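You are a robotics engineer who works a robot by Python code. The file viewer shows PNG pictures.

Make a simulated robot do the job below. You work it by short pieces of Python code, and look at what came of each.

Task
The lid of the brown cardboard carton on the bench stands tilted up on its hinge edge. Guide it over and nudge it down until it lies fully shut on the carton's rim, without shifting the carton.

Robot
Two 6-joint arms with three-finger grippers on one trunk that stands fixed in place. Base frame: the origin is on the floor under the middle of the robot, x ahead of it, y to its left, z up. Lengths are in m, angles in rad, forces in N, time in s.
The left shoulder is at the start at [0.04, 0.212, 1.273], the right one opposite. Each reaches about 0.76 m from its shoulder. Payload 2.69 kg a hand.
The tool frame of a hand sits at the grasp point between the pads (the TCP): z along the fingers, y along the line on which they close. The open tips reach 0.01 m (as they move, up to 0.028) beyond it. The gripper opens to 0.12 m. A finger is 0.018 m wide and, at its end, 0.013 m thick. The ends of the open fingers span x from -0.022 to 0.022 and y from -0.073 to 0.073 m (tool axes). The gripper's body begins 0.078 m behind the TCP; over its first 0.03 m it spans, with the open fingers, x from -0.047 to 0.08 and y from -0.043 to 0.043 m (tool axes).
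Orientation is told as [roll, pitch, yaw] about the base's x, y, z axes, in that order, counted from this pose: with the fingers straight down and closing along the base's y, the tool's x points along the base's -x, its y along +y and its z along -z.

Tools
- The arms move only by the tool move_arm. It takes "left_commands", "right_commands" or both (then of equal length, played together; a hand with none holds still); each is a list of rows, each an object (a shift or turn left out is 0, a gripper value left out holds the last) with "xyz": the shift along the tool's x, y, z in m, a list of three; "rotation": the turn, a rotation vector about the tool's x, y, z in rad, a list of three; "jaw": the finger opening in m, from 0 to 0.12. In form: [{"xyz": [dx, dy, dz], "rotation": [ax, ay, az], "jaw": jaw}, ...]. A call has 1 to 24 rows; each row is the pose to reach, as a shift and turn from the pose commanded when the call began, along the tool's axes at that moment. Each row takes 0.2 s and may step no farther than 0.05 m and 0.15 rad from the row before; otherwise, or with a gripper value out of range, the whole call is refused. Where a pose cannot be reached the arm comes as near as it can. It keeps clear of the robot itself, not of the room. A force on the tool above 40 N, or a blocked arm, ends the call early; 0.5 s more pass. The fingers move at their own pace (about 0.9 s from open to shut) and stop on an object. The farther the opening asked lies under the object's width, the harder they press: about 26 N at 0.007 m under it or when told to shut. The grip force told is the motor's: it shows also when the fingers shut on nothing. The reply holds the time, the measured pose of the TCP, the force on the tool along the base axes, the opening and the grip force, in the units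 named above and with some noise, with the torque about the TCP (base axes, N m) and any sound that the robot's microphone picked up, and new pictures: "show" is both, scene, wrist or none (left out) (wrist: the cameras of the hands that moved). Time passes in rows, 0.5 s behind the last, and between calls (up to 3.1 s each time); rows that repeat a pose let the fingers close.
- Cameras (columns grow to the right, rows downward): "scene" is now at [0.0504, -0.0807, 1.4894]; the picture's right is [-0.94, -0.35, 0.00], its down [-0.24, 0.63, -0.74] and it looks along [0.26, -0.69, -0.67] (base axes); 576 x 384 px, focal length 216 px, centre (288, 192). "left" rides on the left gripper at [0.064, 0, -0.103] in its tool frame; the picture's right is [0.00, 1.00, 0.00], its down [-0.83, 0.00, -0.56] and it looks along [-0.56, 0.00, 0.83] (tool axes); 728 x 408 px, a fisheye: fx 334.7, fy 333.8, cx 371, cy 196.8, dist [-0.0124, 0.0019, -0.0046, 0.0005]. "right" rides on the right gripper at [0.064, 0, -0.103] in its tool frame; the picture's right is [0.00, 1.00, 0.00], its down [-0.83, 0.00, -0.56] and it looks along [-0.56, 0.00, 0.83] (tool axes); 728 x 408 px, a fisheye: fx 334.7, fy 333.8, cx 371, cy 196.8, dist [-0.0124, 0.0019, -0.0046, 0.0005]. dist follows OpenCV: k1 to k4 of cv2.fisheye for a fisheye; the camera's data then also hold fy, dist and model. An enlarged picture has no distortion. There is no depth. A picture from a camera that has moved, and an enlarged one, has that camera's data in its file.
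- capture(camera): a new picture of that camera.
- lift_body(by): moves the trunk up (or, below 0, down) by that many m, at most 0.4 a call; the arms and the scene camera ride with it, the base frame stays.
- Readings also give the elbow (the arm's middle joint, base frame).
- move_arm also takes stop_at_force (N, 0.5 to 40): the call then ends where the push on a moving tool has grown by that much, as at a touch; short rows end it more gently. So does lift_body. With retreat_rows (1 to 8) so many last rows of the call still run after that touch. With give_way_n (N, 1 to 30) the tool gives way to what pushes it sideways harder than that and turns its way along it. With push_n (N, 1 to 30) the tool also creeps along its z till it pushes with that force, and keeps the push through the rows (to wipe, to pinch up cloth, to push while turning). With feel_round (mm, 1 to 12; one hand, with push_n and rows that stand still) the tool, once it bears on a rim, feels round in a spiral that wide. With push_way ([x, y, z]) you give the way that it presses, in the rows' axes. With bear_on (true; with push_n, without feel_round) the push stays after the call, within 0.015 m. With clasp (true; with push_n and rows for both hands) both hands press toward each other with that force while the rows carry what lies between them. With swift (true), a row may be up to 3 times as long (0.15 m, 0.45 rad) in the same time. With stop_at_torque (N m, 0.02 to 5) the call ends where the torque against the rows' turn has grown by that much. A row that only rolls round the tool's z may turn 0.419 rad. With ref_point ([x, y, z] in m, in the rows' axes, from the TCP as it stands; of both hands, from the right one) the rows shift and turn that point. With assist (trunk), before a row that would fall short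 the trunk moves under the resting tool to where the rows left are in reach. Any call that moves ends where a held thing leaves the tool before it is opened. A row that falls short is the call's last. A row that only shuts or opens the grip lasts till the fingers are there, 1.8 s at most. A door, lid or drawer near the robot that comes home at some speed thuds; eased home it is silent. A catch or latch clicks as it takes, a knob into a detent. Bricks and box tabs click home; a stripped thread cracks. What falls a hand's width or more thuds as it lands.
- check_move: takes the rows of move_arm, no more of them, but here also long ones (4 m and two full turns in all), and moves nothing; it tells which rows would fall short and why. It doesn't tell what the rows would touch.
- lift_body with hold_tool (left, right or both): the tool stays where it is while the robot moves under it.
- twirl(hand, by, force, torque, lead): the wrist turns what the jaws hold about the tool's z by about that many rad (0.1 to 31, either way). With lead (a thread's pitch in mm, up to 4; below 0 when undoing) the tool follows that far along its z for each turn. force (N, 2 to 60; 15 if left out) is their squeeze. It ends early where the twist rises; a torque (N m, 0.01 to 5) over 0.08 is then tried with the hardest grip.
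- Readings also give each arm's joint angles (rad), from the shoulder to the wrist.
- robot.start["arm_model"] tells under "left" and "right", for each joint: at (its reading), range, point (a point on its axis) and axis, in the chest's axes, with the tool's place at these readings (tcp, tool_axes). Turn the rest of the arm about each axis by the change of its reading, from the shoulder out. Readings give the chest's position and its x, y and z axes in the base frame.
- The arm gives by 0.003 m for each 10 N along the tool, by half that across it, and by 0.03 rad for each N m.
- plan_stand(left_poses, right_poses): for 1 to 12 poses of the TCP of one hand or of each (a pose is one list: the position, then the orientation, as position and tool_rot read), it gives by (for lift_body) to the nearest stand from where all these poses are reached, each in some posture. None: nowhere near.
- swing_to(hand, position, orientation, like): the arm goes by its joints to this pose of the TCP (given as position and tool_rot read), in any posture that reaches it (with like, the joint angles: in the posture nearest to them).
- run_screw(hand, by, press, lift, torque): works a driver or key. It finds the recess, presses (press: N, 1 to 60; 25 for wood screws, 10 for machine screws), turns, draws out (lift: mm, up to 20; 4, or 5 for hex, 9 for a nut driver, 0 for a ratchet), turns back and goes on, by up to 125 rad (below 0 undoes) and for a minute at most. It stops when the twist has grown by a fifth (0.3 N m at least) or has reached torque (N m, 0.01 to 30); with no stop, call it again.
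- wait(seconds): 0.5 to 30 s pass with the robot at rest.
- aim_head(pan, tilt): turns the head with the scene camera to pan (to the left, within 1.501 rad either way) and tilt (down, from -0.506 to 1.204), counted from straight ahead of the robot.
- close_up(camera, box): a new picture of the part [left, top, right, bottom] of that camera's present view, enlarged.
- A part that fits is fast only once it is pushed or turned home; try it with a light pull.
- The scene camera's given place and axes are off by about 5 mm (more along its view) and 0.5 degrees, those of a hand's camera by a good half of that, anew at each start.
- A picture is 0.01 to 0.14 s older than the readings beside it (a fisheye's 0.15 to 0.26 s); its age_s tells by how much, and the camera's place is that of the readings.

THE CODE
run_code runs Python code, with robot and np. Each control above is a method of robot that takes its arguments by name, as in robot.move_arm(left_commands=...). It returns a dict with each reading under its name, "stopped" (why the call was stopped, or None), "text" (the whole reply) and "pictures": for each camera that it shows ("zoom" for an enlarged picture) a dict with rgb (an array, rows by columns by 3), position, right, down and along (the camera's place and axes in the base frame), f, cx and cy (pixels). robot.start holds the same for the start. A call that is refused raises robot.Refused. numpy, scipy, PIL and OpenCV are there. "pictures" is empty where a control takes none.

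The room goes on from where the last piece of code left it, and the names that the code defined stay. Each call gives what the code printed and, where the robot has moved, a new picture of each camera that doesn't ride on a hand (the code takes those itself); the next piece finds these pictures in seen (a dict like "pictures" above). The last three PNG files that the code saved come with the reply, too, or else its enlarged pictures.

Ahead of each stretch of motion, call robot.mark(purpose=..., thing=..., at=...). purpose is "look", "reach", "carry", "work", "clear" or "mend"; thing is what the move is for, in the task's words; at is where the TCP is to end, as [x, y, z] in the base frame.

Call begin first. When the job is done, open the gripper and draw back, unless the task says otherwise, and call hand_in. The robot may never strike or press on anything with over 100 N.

Request:
begin()

```text
The code runs in /workdir/runs/start0.
t: 0.0
left_position: [0.5521, 0.2117, 1.0441]
left_tool_rot: [0.001, 0.001, 0.0]
left_force: [0.1, 0.4, 0.9]
left_wrist_torque: [0.0, 0.02, 0.01]
left_width: 0.1201
left_finger_force: 0.2
left_joint angles: [1.194, 0.0, 0.0, 0.803, 0.0, -1.998, 0.0]
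left_elbow: [0.323, 0.2129, 1.1883]
right_position: [0.2995, -0.3376, 1.2424]
right_tool_rot: [0.001, 0.0, 0.0]
right_force: [-0.3, 0.6, 0.4]
right_wrist_torque: [0.01, 0.0, -0.04]
right_width: 0.1201
right_finger_force: 0.0
right_joint angles: [-0.005, 2.56, 0.0, 1.957, 2.524, -1.246, 0.22]
right_elbow: [0.0702, -0.3716, 1.5171]
trunk travel left (down, up): [-0.4, 0.097]
chest position: [0.0007, 0.0004, 1.2728]
chest axes: [[1.0, 0.0002, -0.0002], [-0.0002, 1.0, 0.0001], [0.0002, -0.0001, 1.0]]
head pan, tilt: [-1.215, 0.738]
at 0 s; pictures: scene
```

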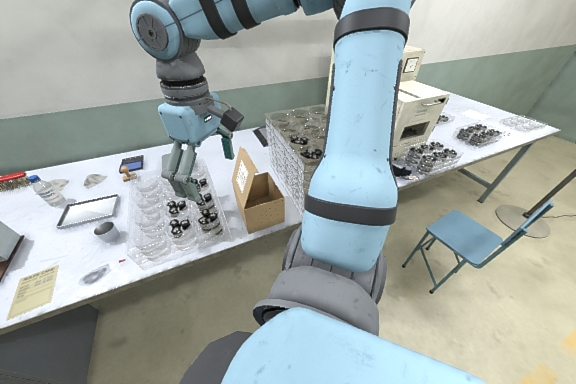

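```python
from PIL import Image
import json
s=robot.start
print({k:v for k,v in s.items() if k not in('pictures','text')})
p=s['pictures']['scene']
print({k:v for k,v in p.items() if k!='rgb'})
z=robot.close_up(camera='scene',box=[200,130,320,250])
zp=z['pictures']['zoom'];print({k:v for k,v in zp.items() if k!='rgb'}, zp['rgb'].shape)
Image.fromarray(zp['rgb']).save('z0.png')
r=robot.capture(camera='right')
rp=r['pictures']['right'];print({k:v for k,v in rp.items() if k!='rgb'})
Image.fromarray(rp['rgb']).save('r0.png')
l=robot.capture(camera='left')
lp=l['pictures']['left']
Image.fromarray(lp['rgb']).save('l0.png')
```

```text
{'stopped': None, 't': 0.0, 'left_position': [0.5521, 0.2117, 1.0441], 'left_tool_rot': [0.001, 0.001, 0.0], 'left_force': [0.1, 0.4, 0.9], 'left_wrist_torque': [0.0, 0.02, 0.01], 'left_width': 0.1201, 'left_finger_force': 0.2, 'left_joint angles': [1.194, 0.0, 0.0, 0.803, 0.0, -1.998, 0.0], 'left_elbow': [0.323, 0.2129, 1.1883], 'right_position': [0.2995, -0.3376, 1.2424], 'right_tool_rot': [0.001, 0.0, 0.0], 'right_force': [-0.3, 0.6, 0.4], 'right_wrist_torque': [0.01, 0.0, -0.04], 'right_width': 0.1201, 'right_finger_force': 0.0, 'right_joint angles': [-0.005, 2.56, 0.0, 1.957, 2.524, -1.246, 0.22], 'right_elbow': [0.0702, -0.3716, 1.5171], 'trunk travel left (down, up)': [-0.4, 0.097], 'chest position': [0.0007, 0.0004, 1.2728], 'chest axes': [[1.0, 0.0002, -0.0002], [-0.0002, 1.0, 0.0001], [0.0002, -0.0001, 1.0]], 'head pan, tilt': [-1.215, 0.738], 'arm_model': {'left': {'at': [1.19433, 0.0, 0.0, 0.80355, -0.00017, -1.99788, -0.00017], 'range': [[-1.15192, 2.96706], [-0.40143, 2.56563], [0.0, 0.0], [0.03491, 2.51327], [-2.86234, 2.86234], [-2.00713, 2.00713], [-3.00197, 3.00197]], 'point': [[0.0398, 0.1475, 0.0001], [0.0398, 0.2122, 0.0001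], [0.1215, 0.2122, -0.0322], [0.3226, 0.2122, -0.0818], [0.4036, 0.2122, -0.0754], [0.5514, 0.2122, -0.0081], [0.5515, 0.2122, -0.0631]], 'axis': [[0.0, -1.0, 0.0001], [0.3674, 0.0001, 0.93], [0.0, 0.0, 0.0], [0.0, -1.0, 0.0001], [-0.9101, 0.0, -0.4145], [0.0, -1.0, 0.0], [-0.0003, 0.0, 1.0]], 'slides': [False, False, False, False, False, False, False], 'tcp': [0.5515, 0.2122, -0.2285], 'tool_axes': [[-1.0, 0.0001, -0.0003], [0.0001, 1.0, 0.0], [0.0003, 0.0, -1.0]]}, 'right': {'at': [-0.00471, 2.56005, 0.0, 1.95599, 2.52427, -1.24599, 0.21904], 'range': [[-1.15192, 2.96706], [-0.40143, 2.56563], [0.0, 0.0], [0.03491, 2.51327], [-2.86234, 2.86234], [-2.00713, 2.00713], [-3.00197, 3.00197]], 'point': [[0.0398, -0.1473, 0.0001], [0.0398, -0.212, 0.0001], [0.0401, -0.2603, 0.0736], [0.0686, -0.373, 0.2449], [0.1498, -0.3713, 0.242], [0.3001, -0.3378, 0.1904], [0.3002, -0.3377, 0.1354]], 'axis': [[0.0, -1.0, 0.0001], [-1.0, 0.0, 0.0045], [0.0, 0.0, 0.0], [0.0025, 0.8356, 0.5493], [0.9253, 0.2064, -0.3182], [0.2175, -0.9761, -0.0006], [0.0008, 0.0008, -1.0]], 'slides': [False, False, False, False, False, False, False], 'tcp': [0.3003, -0.3376, -0.03], 'tool_axes': [[-1.0, -0.0002, -0.0008], [-0.0002, 1.0, 0.0008], [0.0008, 0.0008, -1.0]]}}}
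{'position': array([ 0.0504, -0.0807,  1.4894]), 'right': array([-9.369e-01, -3.495e-01,  2.000e-04]), 'down': array([-0.2353,  0.6305, -0.7396]), 'along': array([ 0.2584, -0.693 , -0.673 ]), 'f': 216.4, 'cx': 288.0, 'cy': 192.0, 'age_s': 0.034}
{'position': array([ 0.0504, -0.0807,  1.4894]), 'right': array([-9.369e-01, -3.495e-01,  2.000e-04]), 'down': array([-0.2353,  0.6305, -0.7396]), 'along': array([ 0.2584, -0.693 , -0.673 ]), 'f': 692.6, 'cx': 377.6, 'cy': 198.4, 'age_s': 0.034} (384, 576, 3)
{'position': array([ 0.2358, -0.3383,  1.3465]), 'right': array([-3.9e-03,  1.0e+00,  7.0e-04]), 'down': array([0.8307, 0.0028, 0.5567]), 'along': array([ 0.5567,  0.0028, -0.8307]), 'f': 334.7, 'cx': 371.0, 'cy': 196.8, 'fy': 333.8, 'dist': array([-0.0124,  0.0019, -0.0046,  0.0005]), 'model': 'fisheye', 'age_s': 0.217}
at 0 s; pictures: z0.png, r0.png, l0.png
```

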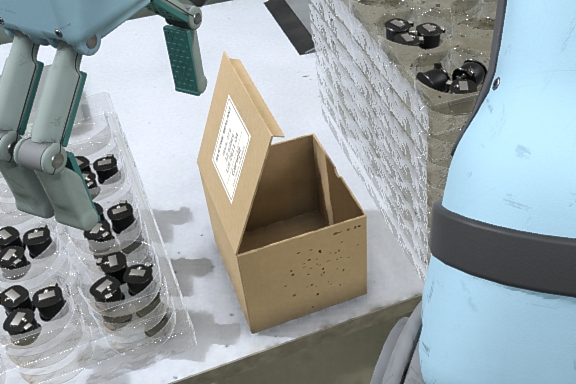

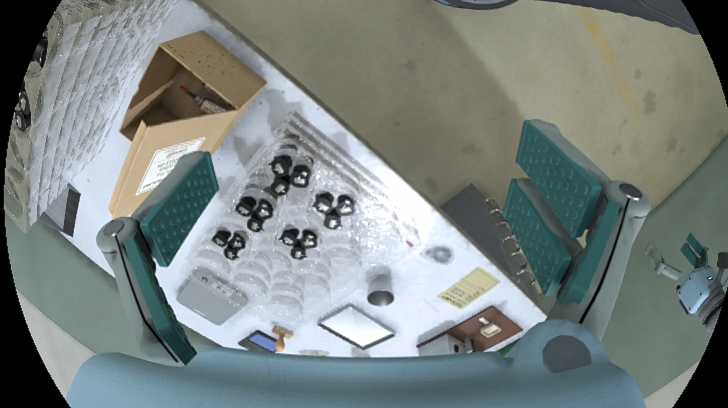

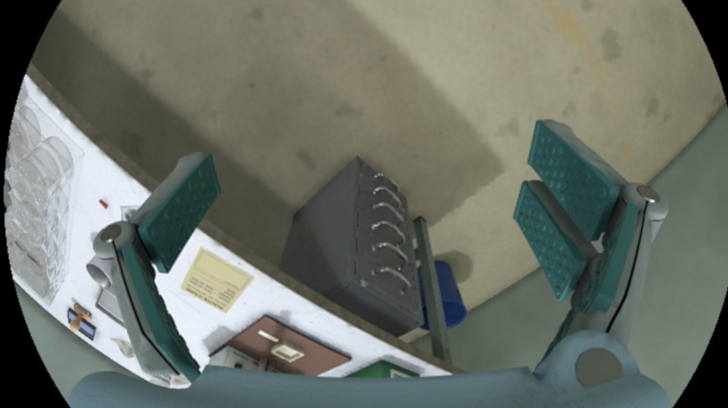

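```python
def cu(cam,box,name,scale=2):
    z=robot.close_up(camera=cam,box=box)
    zp=z['pictures']['zoom'];print(name,{k:v for k,v in zp.items() if k!='rgb'}, zp['rgb'].shape)
    im=Image.fromarray(zp['rgb']); im=im.resize((im.width*scale,im.height*scale),Image.LANCZOS); im.save(name)
    return zp
A=cu('scene',[200,140,320,240],'a.png')
B=cu('right',[90,20,290,230],'b.png')
```

```text
a.png {'position': array([ 0.0504, -0.0807,  1.4894]), 'right': array([-9.369e-01, -3.495e-01,  2.000e-04]), 'down': array([-0.2353,  0.6305, -0.7396]), 'along': array([ 0.2584, -0.693 , -0.673 ]), 'f': 831.1, 'cx': 395.5, 'cy': 199.7, 'age_s': 0.034} (384, 576, 3)
b.png {'position': array([ 0.2358, -0.3383,  1.3465]), 'right': array([-3.9e-03,  1.0e+00,  7.0e-04]), 'down': array([0.8307, 0.0028, 0.5567]), 'along': array([ 0.5567,  0.0028, -0.8307]), 'f': 667.0, 'cx': 893.3, 'cy': 600.8, 'age_s': 0.217} (728, 728, 3)
at 0 s; pictures: a.png, b.png
```

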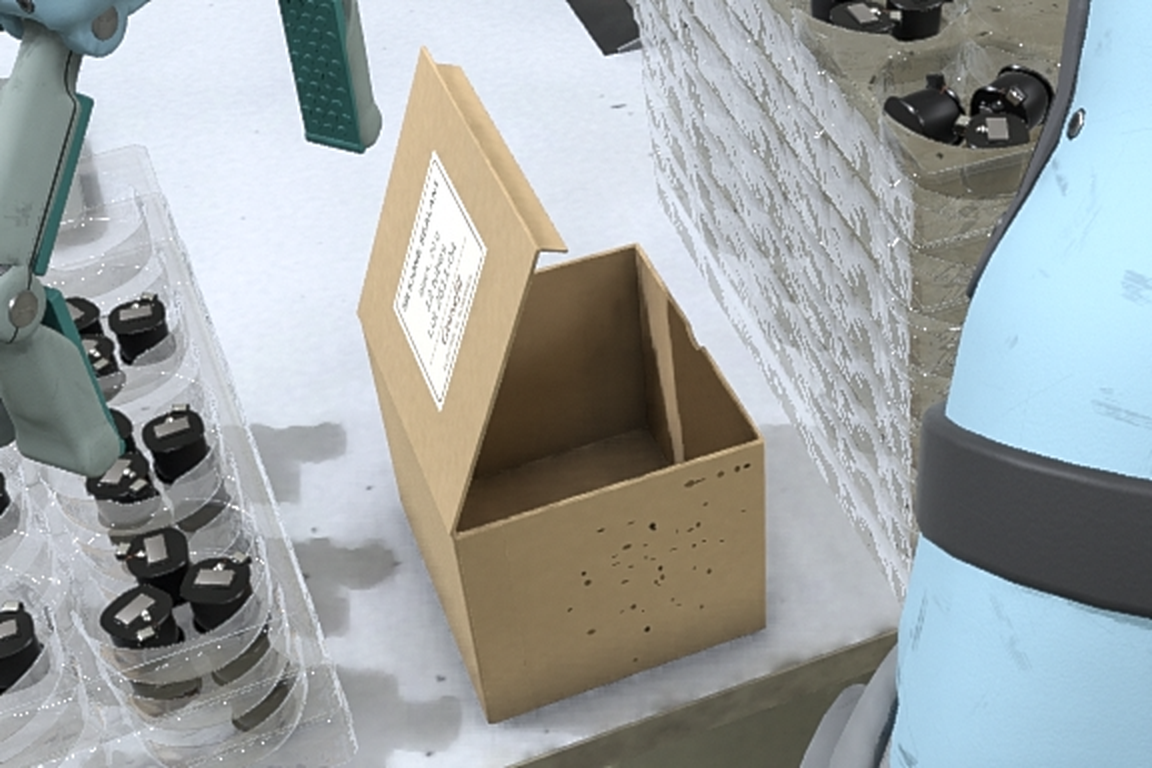

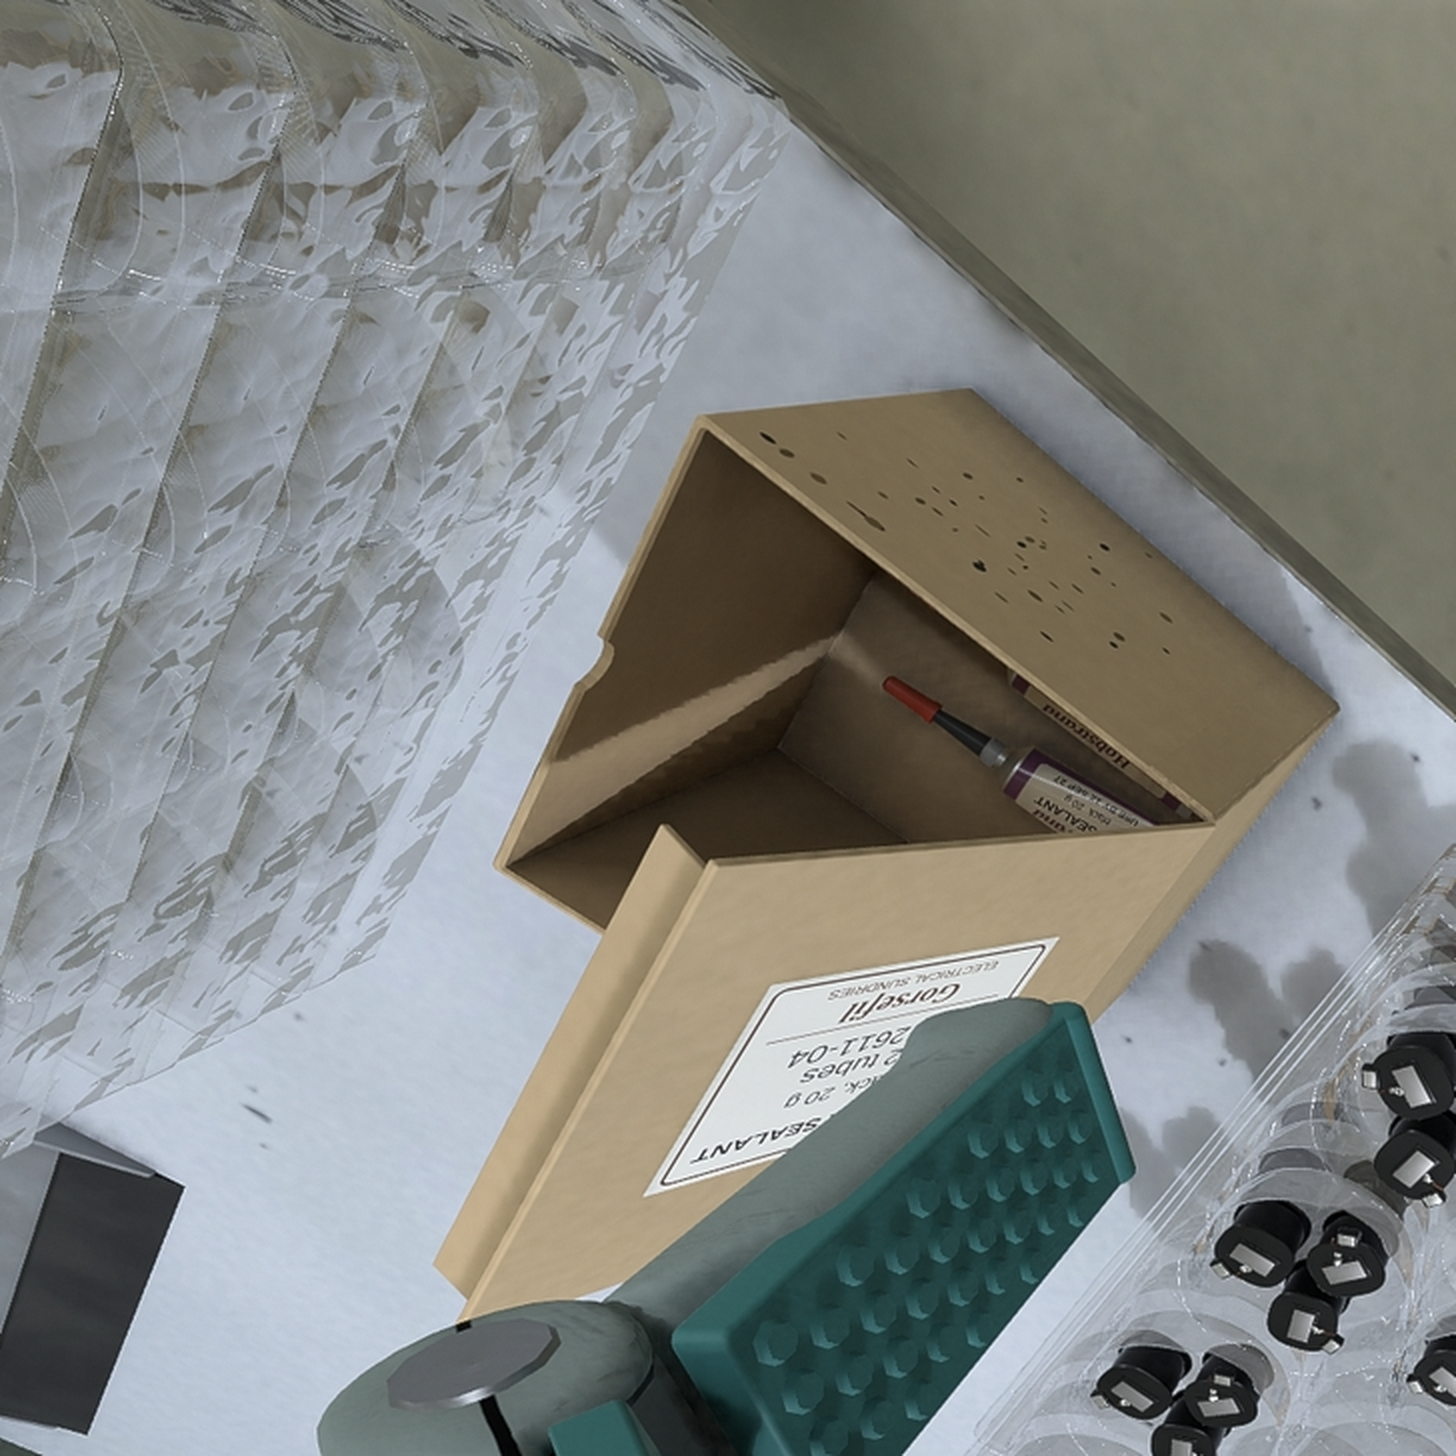

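```python
def ray(P,uv,scale=2):
    u=(uv[0]+0.5)/scale-0.5; v=(uv[1]+0.5)/scale-0.5
    d=P['along']+P['right']*(u-P['cx'])/P['f']+P['down']*(v-P['cy'])/P['f']
    return np.array(P['position']),d/np.linalg.norm(d)
def tri(rays):
    M=np.zeros((3,3));b=np.zeros(3)
    for o,d in rays:
        Q=np.eye(3)-np.outer(d,d);M+=Q;b+=Q@o
    x=np.linalg.solve(M,b)
    return x,[round(float(np.linalg.norm(np.cross(x-o,d))),4) for o,d in rays]
pts={'rimNF':((763,438),(699,415)),'rimNH':((455,537),(1214,822)),'rimFF':((637,244),(494,866)),'botNF':((765,627),(972,390)),'botNH':((491,723),(1339,708)),'lidN':((537,250),(711,862)),'lipN':((567,251),(666,825)),'lidF':((423,46),(458,1322)),'lipF':((459,66),(434,1267)),'lab1':((487,252),(771,985)),'lab2':((440,410),(1059,937)),'lab3':((434,151),(644,1196)),'spot':((653,526),(979,566))}
X={}
for k,(a,b) in pts.items():
    X[k],e=tri([ray(A,a),ray(B,b)]);print(k,X[k].round(4),e)
for a,b in [('rimNF','rimNH'),('rimNF','rimFF'),('rimNF','botNF'),('rimNH','botNH'),('lidN','rimNH'),('lidN','lidF'),('lidN','lipN'),('botNF','botNH')]:
    print(a,b,(X[a]-X[b]).round(4),np.linalg.norm(X[a]-X[b]).round(4))
C=cu('scene',[150,70,390,270],'c.png')
D=cu('right',[0,0,330,330],'d.png')
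```

```text
rimNF [ 0.2622 -0.6182  0.9424] [0.0039, 0.0039]
rimNH [ 0.3729 -0.5152  0.9326] [0.0033, 0.0033]
rimFF [ 0.3834 -0.7382  0.9412] [0.0031, 0.0031]
botNF [ 0.2632 -0.6201  0.7996] [0.0038, 0.0038]
botNH [ 0.3715 -0.5132  0.7965] [0.0037, 0.0037]
lidN [ 0.3324 -0.5523  1.0828] [0.0043, 0.0043]
lipN [ 0.3274 -0.5663  1.0734] [0.0036, 0.0036]
lidF [ 0.429  -0.6354  1.1103] [0.0029, 0.0029]
lipF [ 0.44   -0.6773  1.0744] [0.0027, 0.0027]
lab1 [ 0.3743 -0.579   1.0506] [0.0036, 0.0036]
lab2 [ 0.3947 -0.5518  0.9729] [0.0034, 0.0034]
lab3 [ 0.4348 -0.6386  1.051 ] [0.0029, 0.0029]
spot [ 0.3041 -0.5791  0.9037] [0.0039, 0.0039]
rimNF rimNH [-0.1107 -0.103   0.0098] 0.1516
rimNF rimFF [-0.1213  0.12    0.0013] 0.1706
rimNF botNF [-0.001   0.0019  0.1428] 0.1428
rimNH botNH [ 0.0014 -0.0019  0.1361] 0.1361
lidN rimNH [-0.0406 -0.0371  0.1501] 0.1599
lidN lidF [-0.0966  0.0831 -0.0276] 0.1304
lidN lipN [0.0049 0.014  0.0094] 0.0176
botNF botNH [-0.1083 -0.1069  0.0031] 0.1522
c.png {'position': array([ 0.0504, -0.0807,  1.4894]), 'right': array([-9.369e-01, -3.495e-01,  2.000e-04]), 'down': array([-0.2353,  0.6305, -0.7396]), 'along': array([ 0.2584, -0.693 , -0.673 ]), 'f': 415.6, 'cx': 322.6, 'cy': 234.2, 'age_s': 0.034} (384, 576, 3)
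d.png {'position': array([ 0.2358, -0.3383,  1.3465]), 'right': array([-3.9e-03,  1.0e+00,  7.0e-04]), 'down': array([0.8307, 0.0028, 0.5567]), 'along': array([ 0.5567,  0.0028, -0.8307]), 'f': 169.7, 'cx': 363.9, 'cy': 363.9, 'age_s': 0.217} (728, 728, 3)
at 0 s; pictures: c.png, d.png
```

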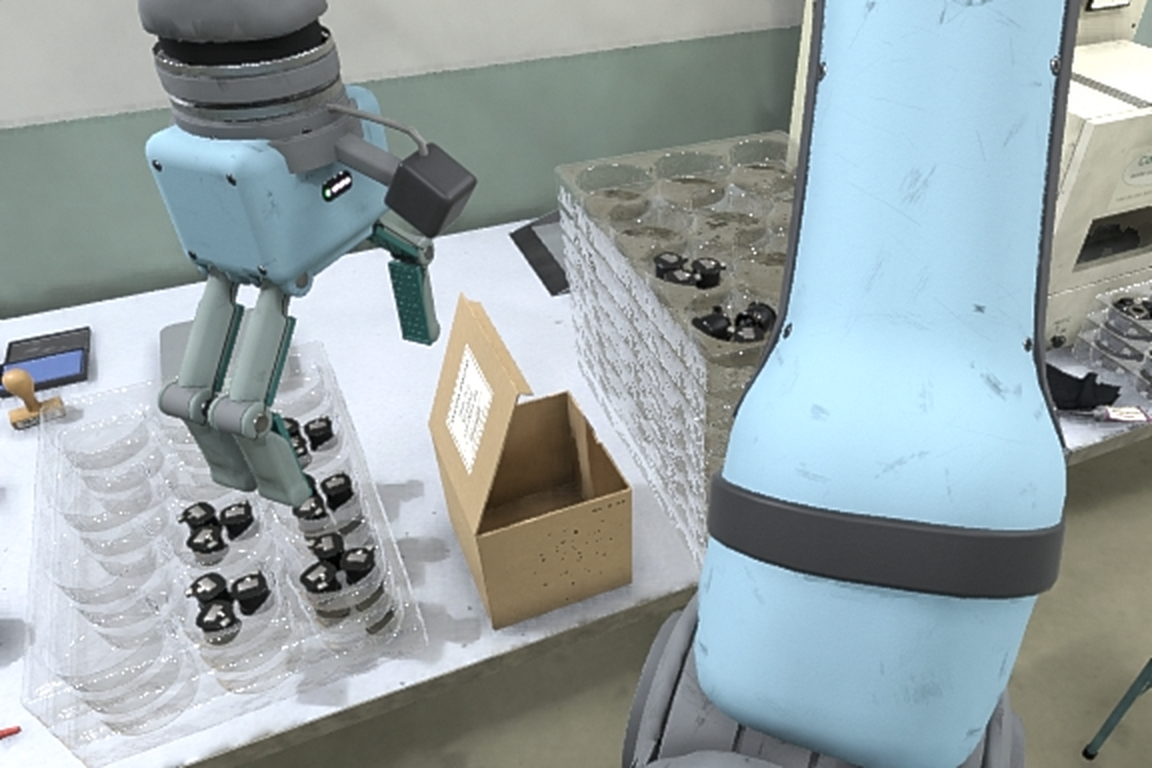

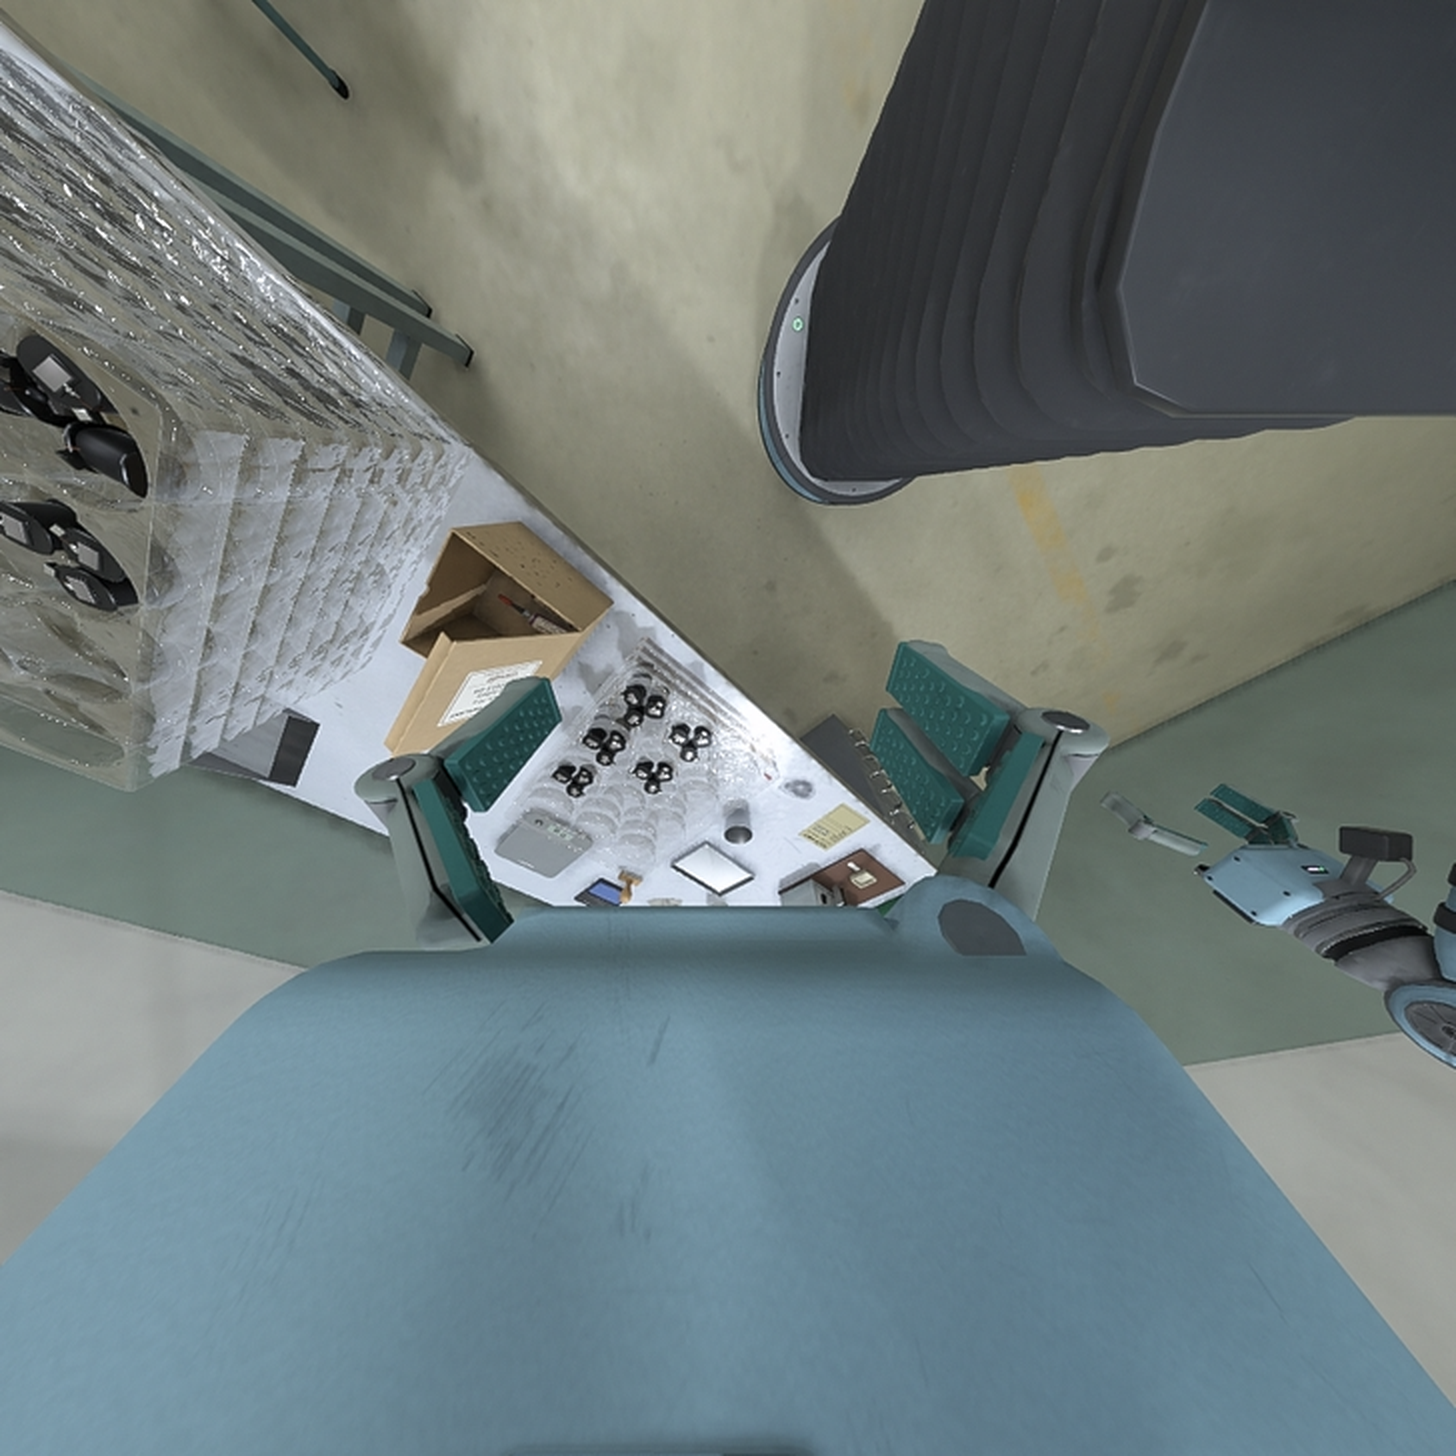

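```python
from scipy.optimize import least_squares
from scipy.spatial.transform import Rotation as Rot
def proj(P,x,dp=np.zeros(3),dr=np.zeros(3),scale=2):
    R=Rot.from_rotvec(dr).as_matrix()
    d=np.asarray(x)-(P['position']+dp)
    c=np.array([d@(R@P['right']),d@(R@P['down']),d@(R@P['along'])])
    return (np.array([P['f']*c[0]/c[2]+P['cx'],P['f']*c[1]/c[2]+P['cy']])+0.5)*scale-0.5
def model(q):
    hx,hy,hz,yaw,W,L,H,th,Ll=q[:9]
    u=np.array([np.cos(yaw),np.sin(yaw),0]) # hinge->front
    v=np.cross([0,0,1],u) # near->far
    ez=np.array([0,0,1.]);h=np.array([hx,hy,hz])
    d=u*np.cos(th)+ez*np.sin(th)
    return dict(rimNH=h,rimNF=h+W*u,rimFF=h+W*u+L*v,rimFH=h+L*v,botNH=h-H*ez,botNF=h+W*u-H*ez,lidN=h+Ll*d,lidF=h+Ll*d+L*v)
obs=[(0,A,k,pts[k][0]) for k in ['rimNF','rimNH','rimFF','botNF','botNH','lidN','lidF']]+[(0,A,'rimFH',(358,314))]+[(1,B,k,pts[k][1]) for k in ['rimNF','rimNH','rimFF','botNF','botNH','lidN']]
def res(q):
    m=model(q);r=[]
    for c,P,k,uv in obs:
        r+=list((proj(P,m[k],q[9+6*c:12+6*c],q[12+6*c:15+6*c])-uv)/2.5)
    r+=list(q[9:12]/0.005)+list(q[12:15]/0.008)+list(q[15:18]/0.003)+list(q[18:21]/0.005)
    return np.array(r)
q0=np.r_[0.373,-0.515,0.935,np.radians(-135),0.152,0.17,0.14,1.2,0.155,np.zeros(12)]
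f=least_squares(res,q0,x_scale=0.01);q=f.x
print(q.round(4),np.degrees(q[[3,7]]),f.fun.round(1))
print(np.sqrt(np.diag(np.linalg.inv(f.jac.T@f.jac))).round(4))
for k,v in model(q).items():print(k,v.round(4))
for n,a,b in [('far top',(557,166),(137,790)),('near top',(706,368),(165,430))]:
    print(n,tri([ray(C,a),ray(D,b)]))
def onz(P,uv,z):
    o,d=ray(P,uv);return o+d*(z-o[2])/d[2]
print(onz(B,(790,110),0.8),onz(B,(375,960),0.8))
E=cu('right',[0,0,130,250],'e.png')
F=cu('scene',[255,95,335,225],'f.png')
```

```text
[ 3.6900e-01 -5.1480e-01  9.3730e-01 -2.3483e+00  1.5400e-01  1.7240e-01
  1.4050e-01  1.2093e+00  1.5650e-01 -2.9000e-03 -4.0000e-03  3.0000e-03
 -1.0000e-04  5.0000e-03  8.0000e-04  1.0000e-03  1.4000e-03 -1.1000e-03
 -2.0000e-03  3.0000e-04 -1.8000e-03] [-134.54945933   69.2868016 ] [ 0.2  0.2 -0.4 -0.3 -0.7 -0.6  0.  -0.2 -0.3  0.5  0.8 -1.  -0.2  0.4
  0.7  1.   0.5  0.3 -0.5 -0.2 -0.5  0.  -0.3 -0.4  0.4  0.2  0.3  0.
 -0.6 -0.8  0.6 -0.   0.6  0.1  0.3  0.5 -0.4 -0.4  0.1 -0.4]
[0.0049 0.0059 0.0094 0.0053 0.0032 0.0037 0.0031 0.006  0.0031 0.004
 0.0044 0.0038 0.0045 0.0042 0.0051 0.0028 0.0029 0.0028 0.0037 0.0032
 0.0045]
rimNH [ 0.369  -0.5148  0.9373]
rimNF [ 0.2609 -0.6245  0.9373]
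rimFF [ 0.3838 -0.7455  0.9373]
rimFH [ 0.4918 -0.6357  0.9373]
botNH [ 0.369  -0.5148  0.7968]
botNF [ 0.2609 -0.6245  0.7968]
lidN [ 0.3302 -0.5542  1.0836]
lidF [ 0.453  -0.6751  1.0836]
far top (array([ 0.49444589, -0.96675905,  1.08401142]), [0.0016, 0.0016])
near top (array([ 0.20488043, -0.65287175,  1.0826215 ]), [0.0106, 0.0106])
[ 0.18465197 -0.65548164  0.8       ] [ 0.47613172 -0.95734482  0.8       ]
e.png {'position': array([ 0.2358, -0.3383,  1.3465]), 'right': array([-3.9e-03,  1.0e+00,  7.0e-04]), 'down': array([0.8307, 0.0028, 0.5567]), 'along': array([ 0.5567,  0.0028, -0.8307]), 'f': 169.7, 'cx': 363.9, 'cy': 363.9, 'age_s': 0.217} (728, 728, 3)
f.png {'position': array([ 0.0504, -0.0807,  1.4894]), 'right': array([-9.369e-01, -3.495e-01,  2.000e-04]), 'down': array([-0.2353,  0.6305, -0.7396]), 'along': array([ 0.2584, -0.693 , -0.673 ]), 'f': 639.3, 'cx': 267.3, 'cy': 286.5, 'age_s': 0.034} (384, 576, 3)
at 0 s; pictures: e.png, f.png
```

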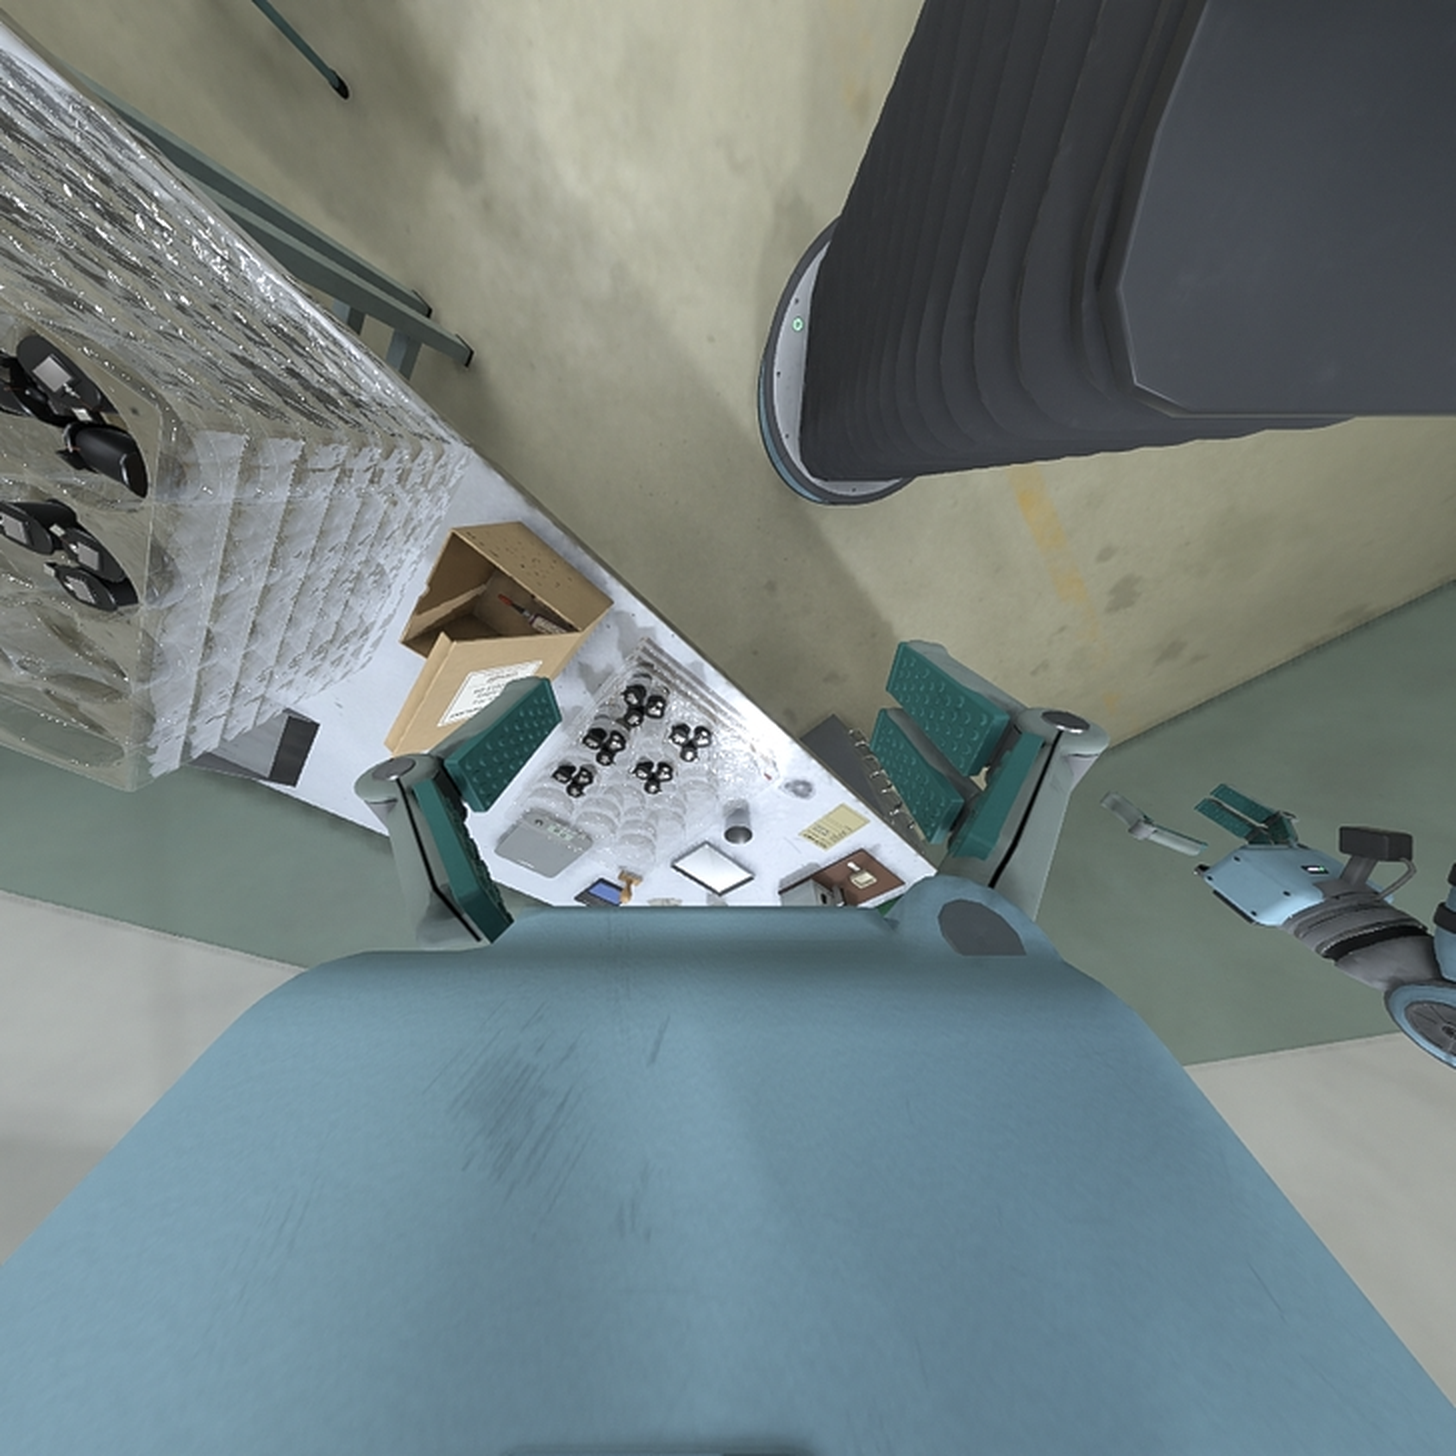

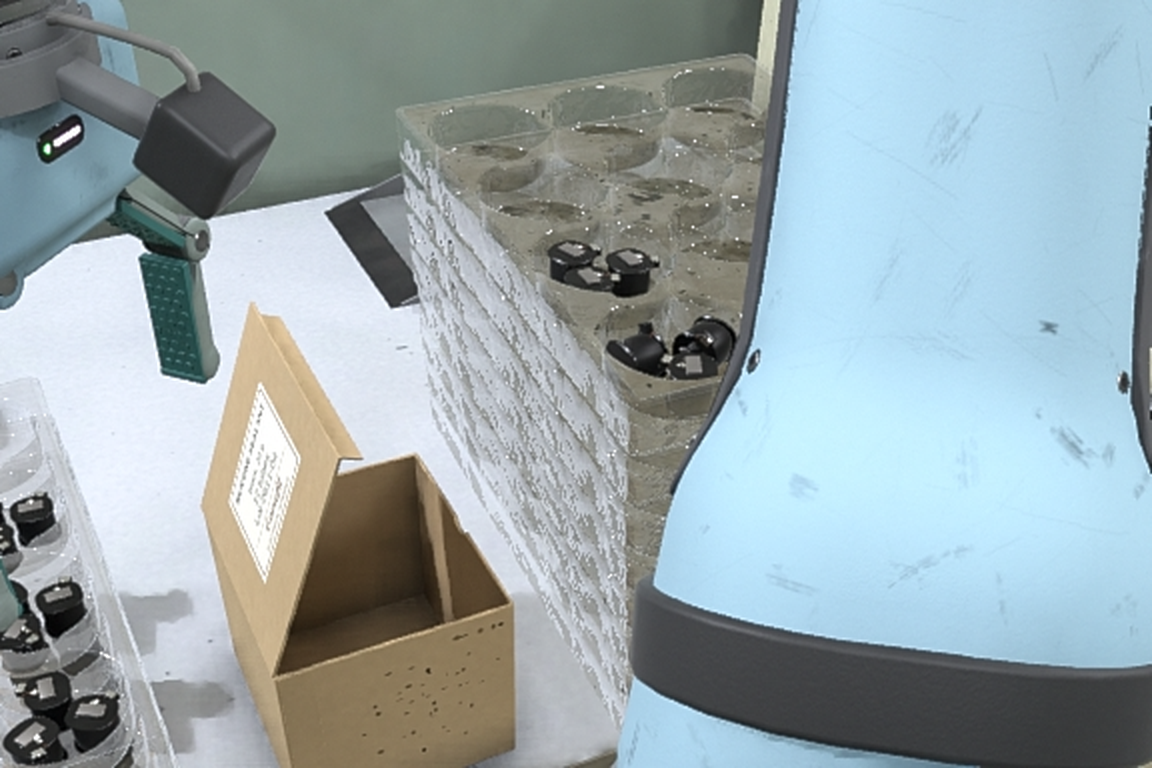

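```python
ez=np.array([0,0,1.])
R0=np.array([[-1,0,0],[0,1,0],[0,0,-1.]])
def Rof(rpy): return Rot.from_euler('xyz',rpy).as_matrix()@R0
def rpyof(R): return Rot.from_matrix(R@R0.T).as_euler('xyz')
def setbox(q):
    global u,v,Hm,th0,Hn
    u=np.array([np.cos(q[3]),np.sin(q[3]),0]);v=np.cross(ez,u);Hn=q[:3].copy();Hm=Hn+v*q[5]/2;th0=q[7]
setbox(q)
def Rtool(pitch,lean):
    Rb=np.column_stack([-v,-u,-ez])
    Rp=Rot.from_rotvec(u*np.radians(pitch)).as_matrix()
    Rl=Rot.from_rotvec(-v*np.radians(lean)).as_matrix()
    return Rl@Rp@Rb
print(Rtool(30,20)[:,2]@u,Rtool(30,20)[:,2]@v)
TZ=0.026
def tips(): return np.array([[x,y,TZ] for x in(-.009,.009) for y in(-.012,0)]+[[x,y,TZ] for x in(-.022,.022) for y in(.012,0)])
def pose(th,r,off,pitch,lean):
    R=Rtool(pitch,lean);d=u*np.cos(th)+ez*np.sin(th);n=-u*np.sin(th)+ez*np.cos(th)
    T=tips()@R.T;c=R@np.array([0,0,TZ])
    p=Hm+d*(r-c@d)+n*(off-(T@n).min())-v*(c@v)
    return p,R
def rows(poses,p0,Rc,jaw=None):
    out=[]
    for i,(p,R) in enumerate(poses):
        r={'xyz':(Rc.T@(p-p0)).tolist(),'rotation':Rot.from_matrix(Rc.T@R).as_rotvec().tolist()}
        if jaw is not None:r['jaw']=float(jaw[i] if hasattr(jaw,'__len__') else jaw)
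        out.append(r)
    return out
am=s['arm_model']['right']
def fk(j,chest=np.array(s['chest position'])):
    R=np.eye(3);t=np.zeros(3);P=[]
    for i in range(7):
        a=np.array(am['axis'][i]);pt=np.array(am['point'][i]);P.append(R@pt+t+chest)
        if np.linalg.norm(a)<.5:continue
        Ri=Rot.from_rotvec(a/np.linalg.norm(a)*(j[i]-am['at'][i])).as_matrix()
        t=t+R@(pt-Ri@pt);R=R@Ri
    return R@np.array(am['tcp'])+t+chest,R@np.array(am['tool_axes']).T,P
def ik(p,R,j0):
    def f(j):
        a,b,_=fk(j);return np.r_[a-p,0.2*Rot.from_matrix(b@R.T).as_rotvec(),1e-4*(j-j0)]
    r=least_squares(f,j0);return r.x,np.linalg.norm(r.fun[:6])
p0=np.array(s['right_position']);Rc=Rof(s['right_tool_rot'])
PIT=30
p1,R1=pose(th0,0.135,0.04,PIT,20)
print(p1,rpyof(R1))
N=14
rv=Rot.from_matrix(Rc.T@R1).as_rotvec()
ctrl=p1-u*0.04+ez*0.07-v*0.04
app=[]
for i in range(1,N+1):
    t=i/N;t=0.5-0.5*np.cos(np.pi*t)
    app.append(((1-t)**2*p0+2*t*(1-t)*ctrl+t*t*p1,Rc@Rot.from_rotvec(rv*t).as_matrix()))
arc=[pose(th0*(1-t),0.135-0.008*t,0,PIT,20-8*t) for t in np.linspace(0,1,8)]
j=np.array(s['right_joint angles'])
loc=lambda x:np.array([(x-Hn)@u,(x-Hn)@v,x[2]]).round(3)
for p,R in app+arc:
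    j,e=ik(p,R,j);P=fk(j)[2];print(loc(p),j.round(2),round(e,4),'elbow',loc(P[3]),'wrist',loc(P[5]))
print(robot.check_move(right_commands=rows(app+arc,p0,Rc,0))['text'])
```

```text
0.2961981327260238 0.49999999999999983
[ 0.42719901 -0.55996593  1.10309941] [-0.39786311 -0.48911667 -0.58257746]
[-0.077 -0.169  1.241] [-0.01  2.55 -0.    1.95  2.5  -1.25  0.23] 0.0 elbow [ 0.111 -0.31   1.515] wrist [-0.077 -0.17   1.461]
[-0.075 -0.154  1.236] [-0.03  2.52 -0.    1.93  2.45 -1.24  0.26] 0.0 elbow [ 0.111 -0.302  1.511] wrist [-0.076 -0.16   1.456]
[-0.071 -0.131  1.227] [-0.08  2.49 -0.    1.89  2.38 -1.22  0.3 ] 0.0 elbow [ 0.109 -0.29   1.503] wrist [-0.074 -0.145  1.447]
[-0.066 -0.102  1.216] [-0.13  2.46 -0.    1.84  2.3  -1.2   0.34] 0.0 elbow [ 0.107 -0.276  1.494] wrist [-0.073 -0.127  1.435]
[-0.06  -0.07   1.203] [-0.2   2.43 -0.    1.78  2.2  -1.16  0.4 ] 0.0 elbow [ 0.102 -0.261  1.484] wrist [-0.071 -0.107  1.42 ]
[-0.053 -0.038  1.188] [-0.27  2.4   0.    1.73  2.11 -1.11  0.48] 0.0 elbow [ 0.095 -0.248  1.474] wrist [-0.07  -0.089  1.402]
[-0.046 -0.009  1.173] [-0.35  2.39  0.    1.68  2.02 -1.06  0.57] 0.0 elbow [ 0.088 -0.235  1.464] wrist [-0.07  -0.072  1.383]
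[-0.038  0.017  1.157] [-0.43  2.38  0.    1.63  1.92 -1.    0.67] 0.0 elbow [ 0.08  -0.224  1.453] wrist [-0.07  -0.059  1.362]
[-0.03   0.037  1.143] [-0.5   2.37  0.    1.6   1.84 -0.96  0.79] 0.0 elbow [ 0.072 -0.214  1.444] wrist [-0.071 -0.05   1.341]
[-0.023  0.052  1.129] [-0.57  2.37  0.    1.58  1.75 -0.92  0.92] 0.0 elbow [ 0.064 -0.206  1.435] wrist [-0.071 -0.043  1.322]
[-0.017  0.062  1.118] [-0.62  2.37  0.    1.57  1.68 -0.9   1.03] 0.0 elbow [ 0.058 -0.2    1.428] wrist [-0.072 -0.04   1.306]
[-0.013  0.069  1.11 ] [-0.66  2.37  0.    1.56  1.62 -0.89  1.12] 0.0 elbow [ 0.053 -0.196  1.422] wrist [-0.073 -0.038  1.293]
[-0.01   0.072  1.105] [-0.69  2.38  0.    1.56  1.59 -0.88  1.18] 0.0 elbow [ 0.051 -0.194  1.419] wrist [-0.074 -0.037  1.285]
[-0.009  0.073  1.103] [-0.69  2.38  0.    1.56  1.57 -0.88  1.2 ] 0.0 elbow [ 0.05  -0.193  1.418] wrist [-0.074 -0.037  1.282]
[0.029 0.073 1.089] [-0.63  2.22  0.    1.6   1.42 -0.93  1.19] 0.0 elbow [ 0.092 -0.192  1.399] wrist [-0.036 -0.037  1.268]
[0.051 0.073 1.079] [-0.57  2.1   0.    1.61  1.33 -0.96  1.16] 0.0 elbow [ 0.123 -0.196  1.382] wrist [-0.01  -0.037  1.26 ]
[0.072 0.073 1.066] [-0.51  1.97  0.    1.61  1.24 -1.    1.12] 0.0 elbow [ 0.151 -0.2    1.359] wrist [ 0.014 -0.037  1.248]
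[0.089 0.073 1.051] [-0.46  1.85  0.    1.6   1.16 -1.02  1.07] 0.0 elbow [ 0.173 -0.206  1.334] wrist [ 0.034 -0.037  1.233]
[0.102 0.073 1.033] [-0.4   1.74  0.    1.58  1.09 -1.04  1.01] 0.0 elbow [ 0.189 -0.212  1.307] wrist [ 0.051 -0.037  1.217]
[0.112 0.073 1.013] [-0.37  1.64  0.    1.55  1.03 -1.05  0.97] 0.0 elbow [ 0.2   -0.218  1.282] wrist [ 0.065 -0.037  1.198]
[0.119 0.073 0.993] [-0.46  1.65  0.    1.52  1.04 -0.94  1.  ] 0.0 elbow [ 0.198 -0.217  1.282] wrist [ 0.076 -0.037  1.179]
[0.122 0.073 0.973] [-0.65  1.74  0.    1.49  1.08 -0.76  1.1 ] 0.0 elbow [ 0.184 -0.207  1.295] wrist [ 0.083 -0.037  1.159]
every row is in reach
at 0 s; pictures: scene
```

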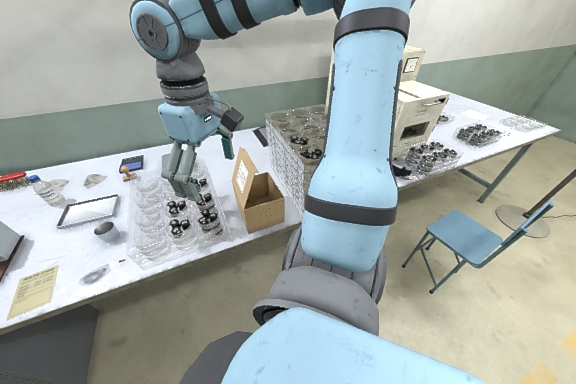

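```python
robot.mark(purpose='reach',thing='lid of the brown cardboard carton',at=p1.tolist())
r=robot.move_arm(right_commands=rows(app,p0,Rc,0.0),show='wrist')
print(r['text'])
pc,Rc=p1.copy(),R1.copy()
Image.fromarray(r['pictures']['right']['rgb']).save('r1.png')
```

```text
t: 3.3
left_position: [0.5522, 0.2115, 1.044]
left_tool_rot: [0.001, 0.001, 0.0]
left_force: [0.2, 0.7, -0.6]
left_wrist_torque: [-0.02, 0.02, 0.0]
left_width: 0.1201
left_finger_force: 0.0
left_joint angles: [1.196, 0.0, 0.0, 0.801, 0.0, -1.997, 0.0]
left_elbow: [0.323, 0.2129, 1.1883]
right_position: [0.4288, -0.5594, 1.1031]
right_tool_rot: [-0.398, -0.49, -0.58]
right_force: [-1.2, -0.7, -0.6]
right_wrist_torque: [-0.04, -0.02, -0.03]
right_width: 0.0
right_finger_force: 19.8
right_joint angles: [-0.698, 2.382, 0.0, 1.557, 1.574, -0.88, 1.204]
right_elbow: [0.1963, -0.4102, 1.4184]
right joints allow a turn about the tool's z of: [1.745, -4.189]
trunk travel left (down, up): [-0.4, 0.097]
chest position: [0.0006, 0.0002, 1.2728]
chest axes: [[1.0, 0.0, -0.0001], [0.0, 1.0, 0.0002], [0.0001, -0.0002, 1.0]]
head pan, tilt: [-1.215, 0.738]
at 3 s; pictures: scene, r1.png
```

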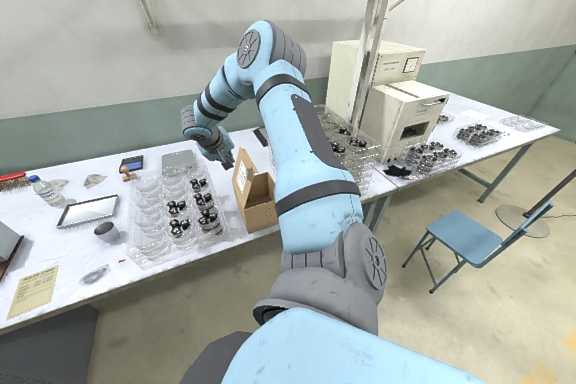

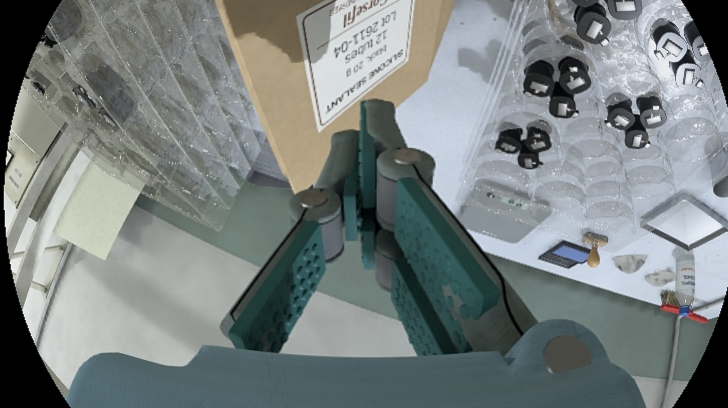

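```python
r1=r
G=cu('right',[200,0,500,210],'g.png')
Hh=cu('scene',[195,125,300,240],'h.png')
```

```text
g.png {'position': array([ 0.3632, -0.4713,  1.1577]), 'right': array([ 0.6554,  0.6714, -0.346 ]), 'down': array([ 0.5324, -0.0859,  0.8421]), 'along': array([ 0.5357, -0.7361, -0.4138]), 'f': 646.9, 'cx': 424.4, 'cy': 594.6, 'age_s': 0.224} (728, 728, 3)
h.png {'position': array([ 0.0502, -0.0809,  1.4894]), 'right': array([-0.937 , -0.3493,  0.    ]), 'down': array([-0.2351,  0.6307, -0.7396]), 'along': array([ 0.2584, -0.693 , -0.6731]), 'f': 722.7, 'cx': 423.2, 'cy': 223.7, 'age_s': 0.041} (384, 576, 3)
at 3 s; pictures: g.png, h.png
```

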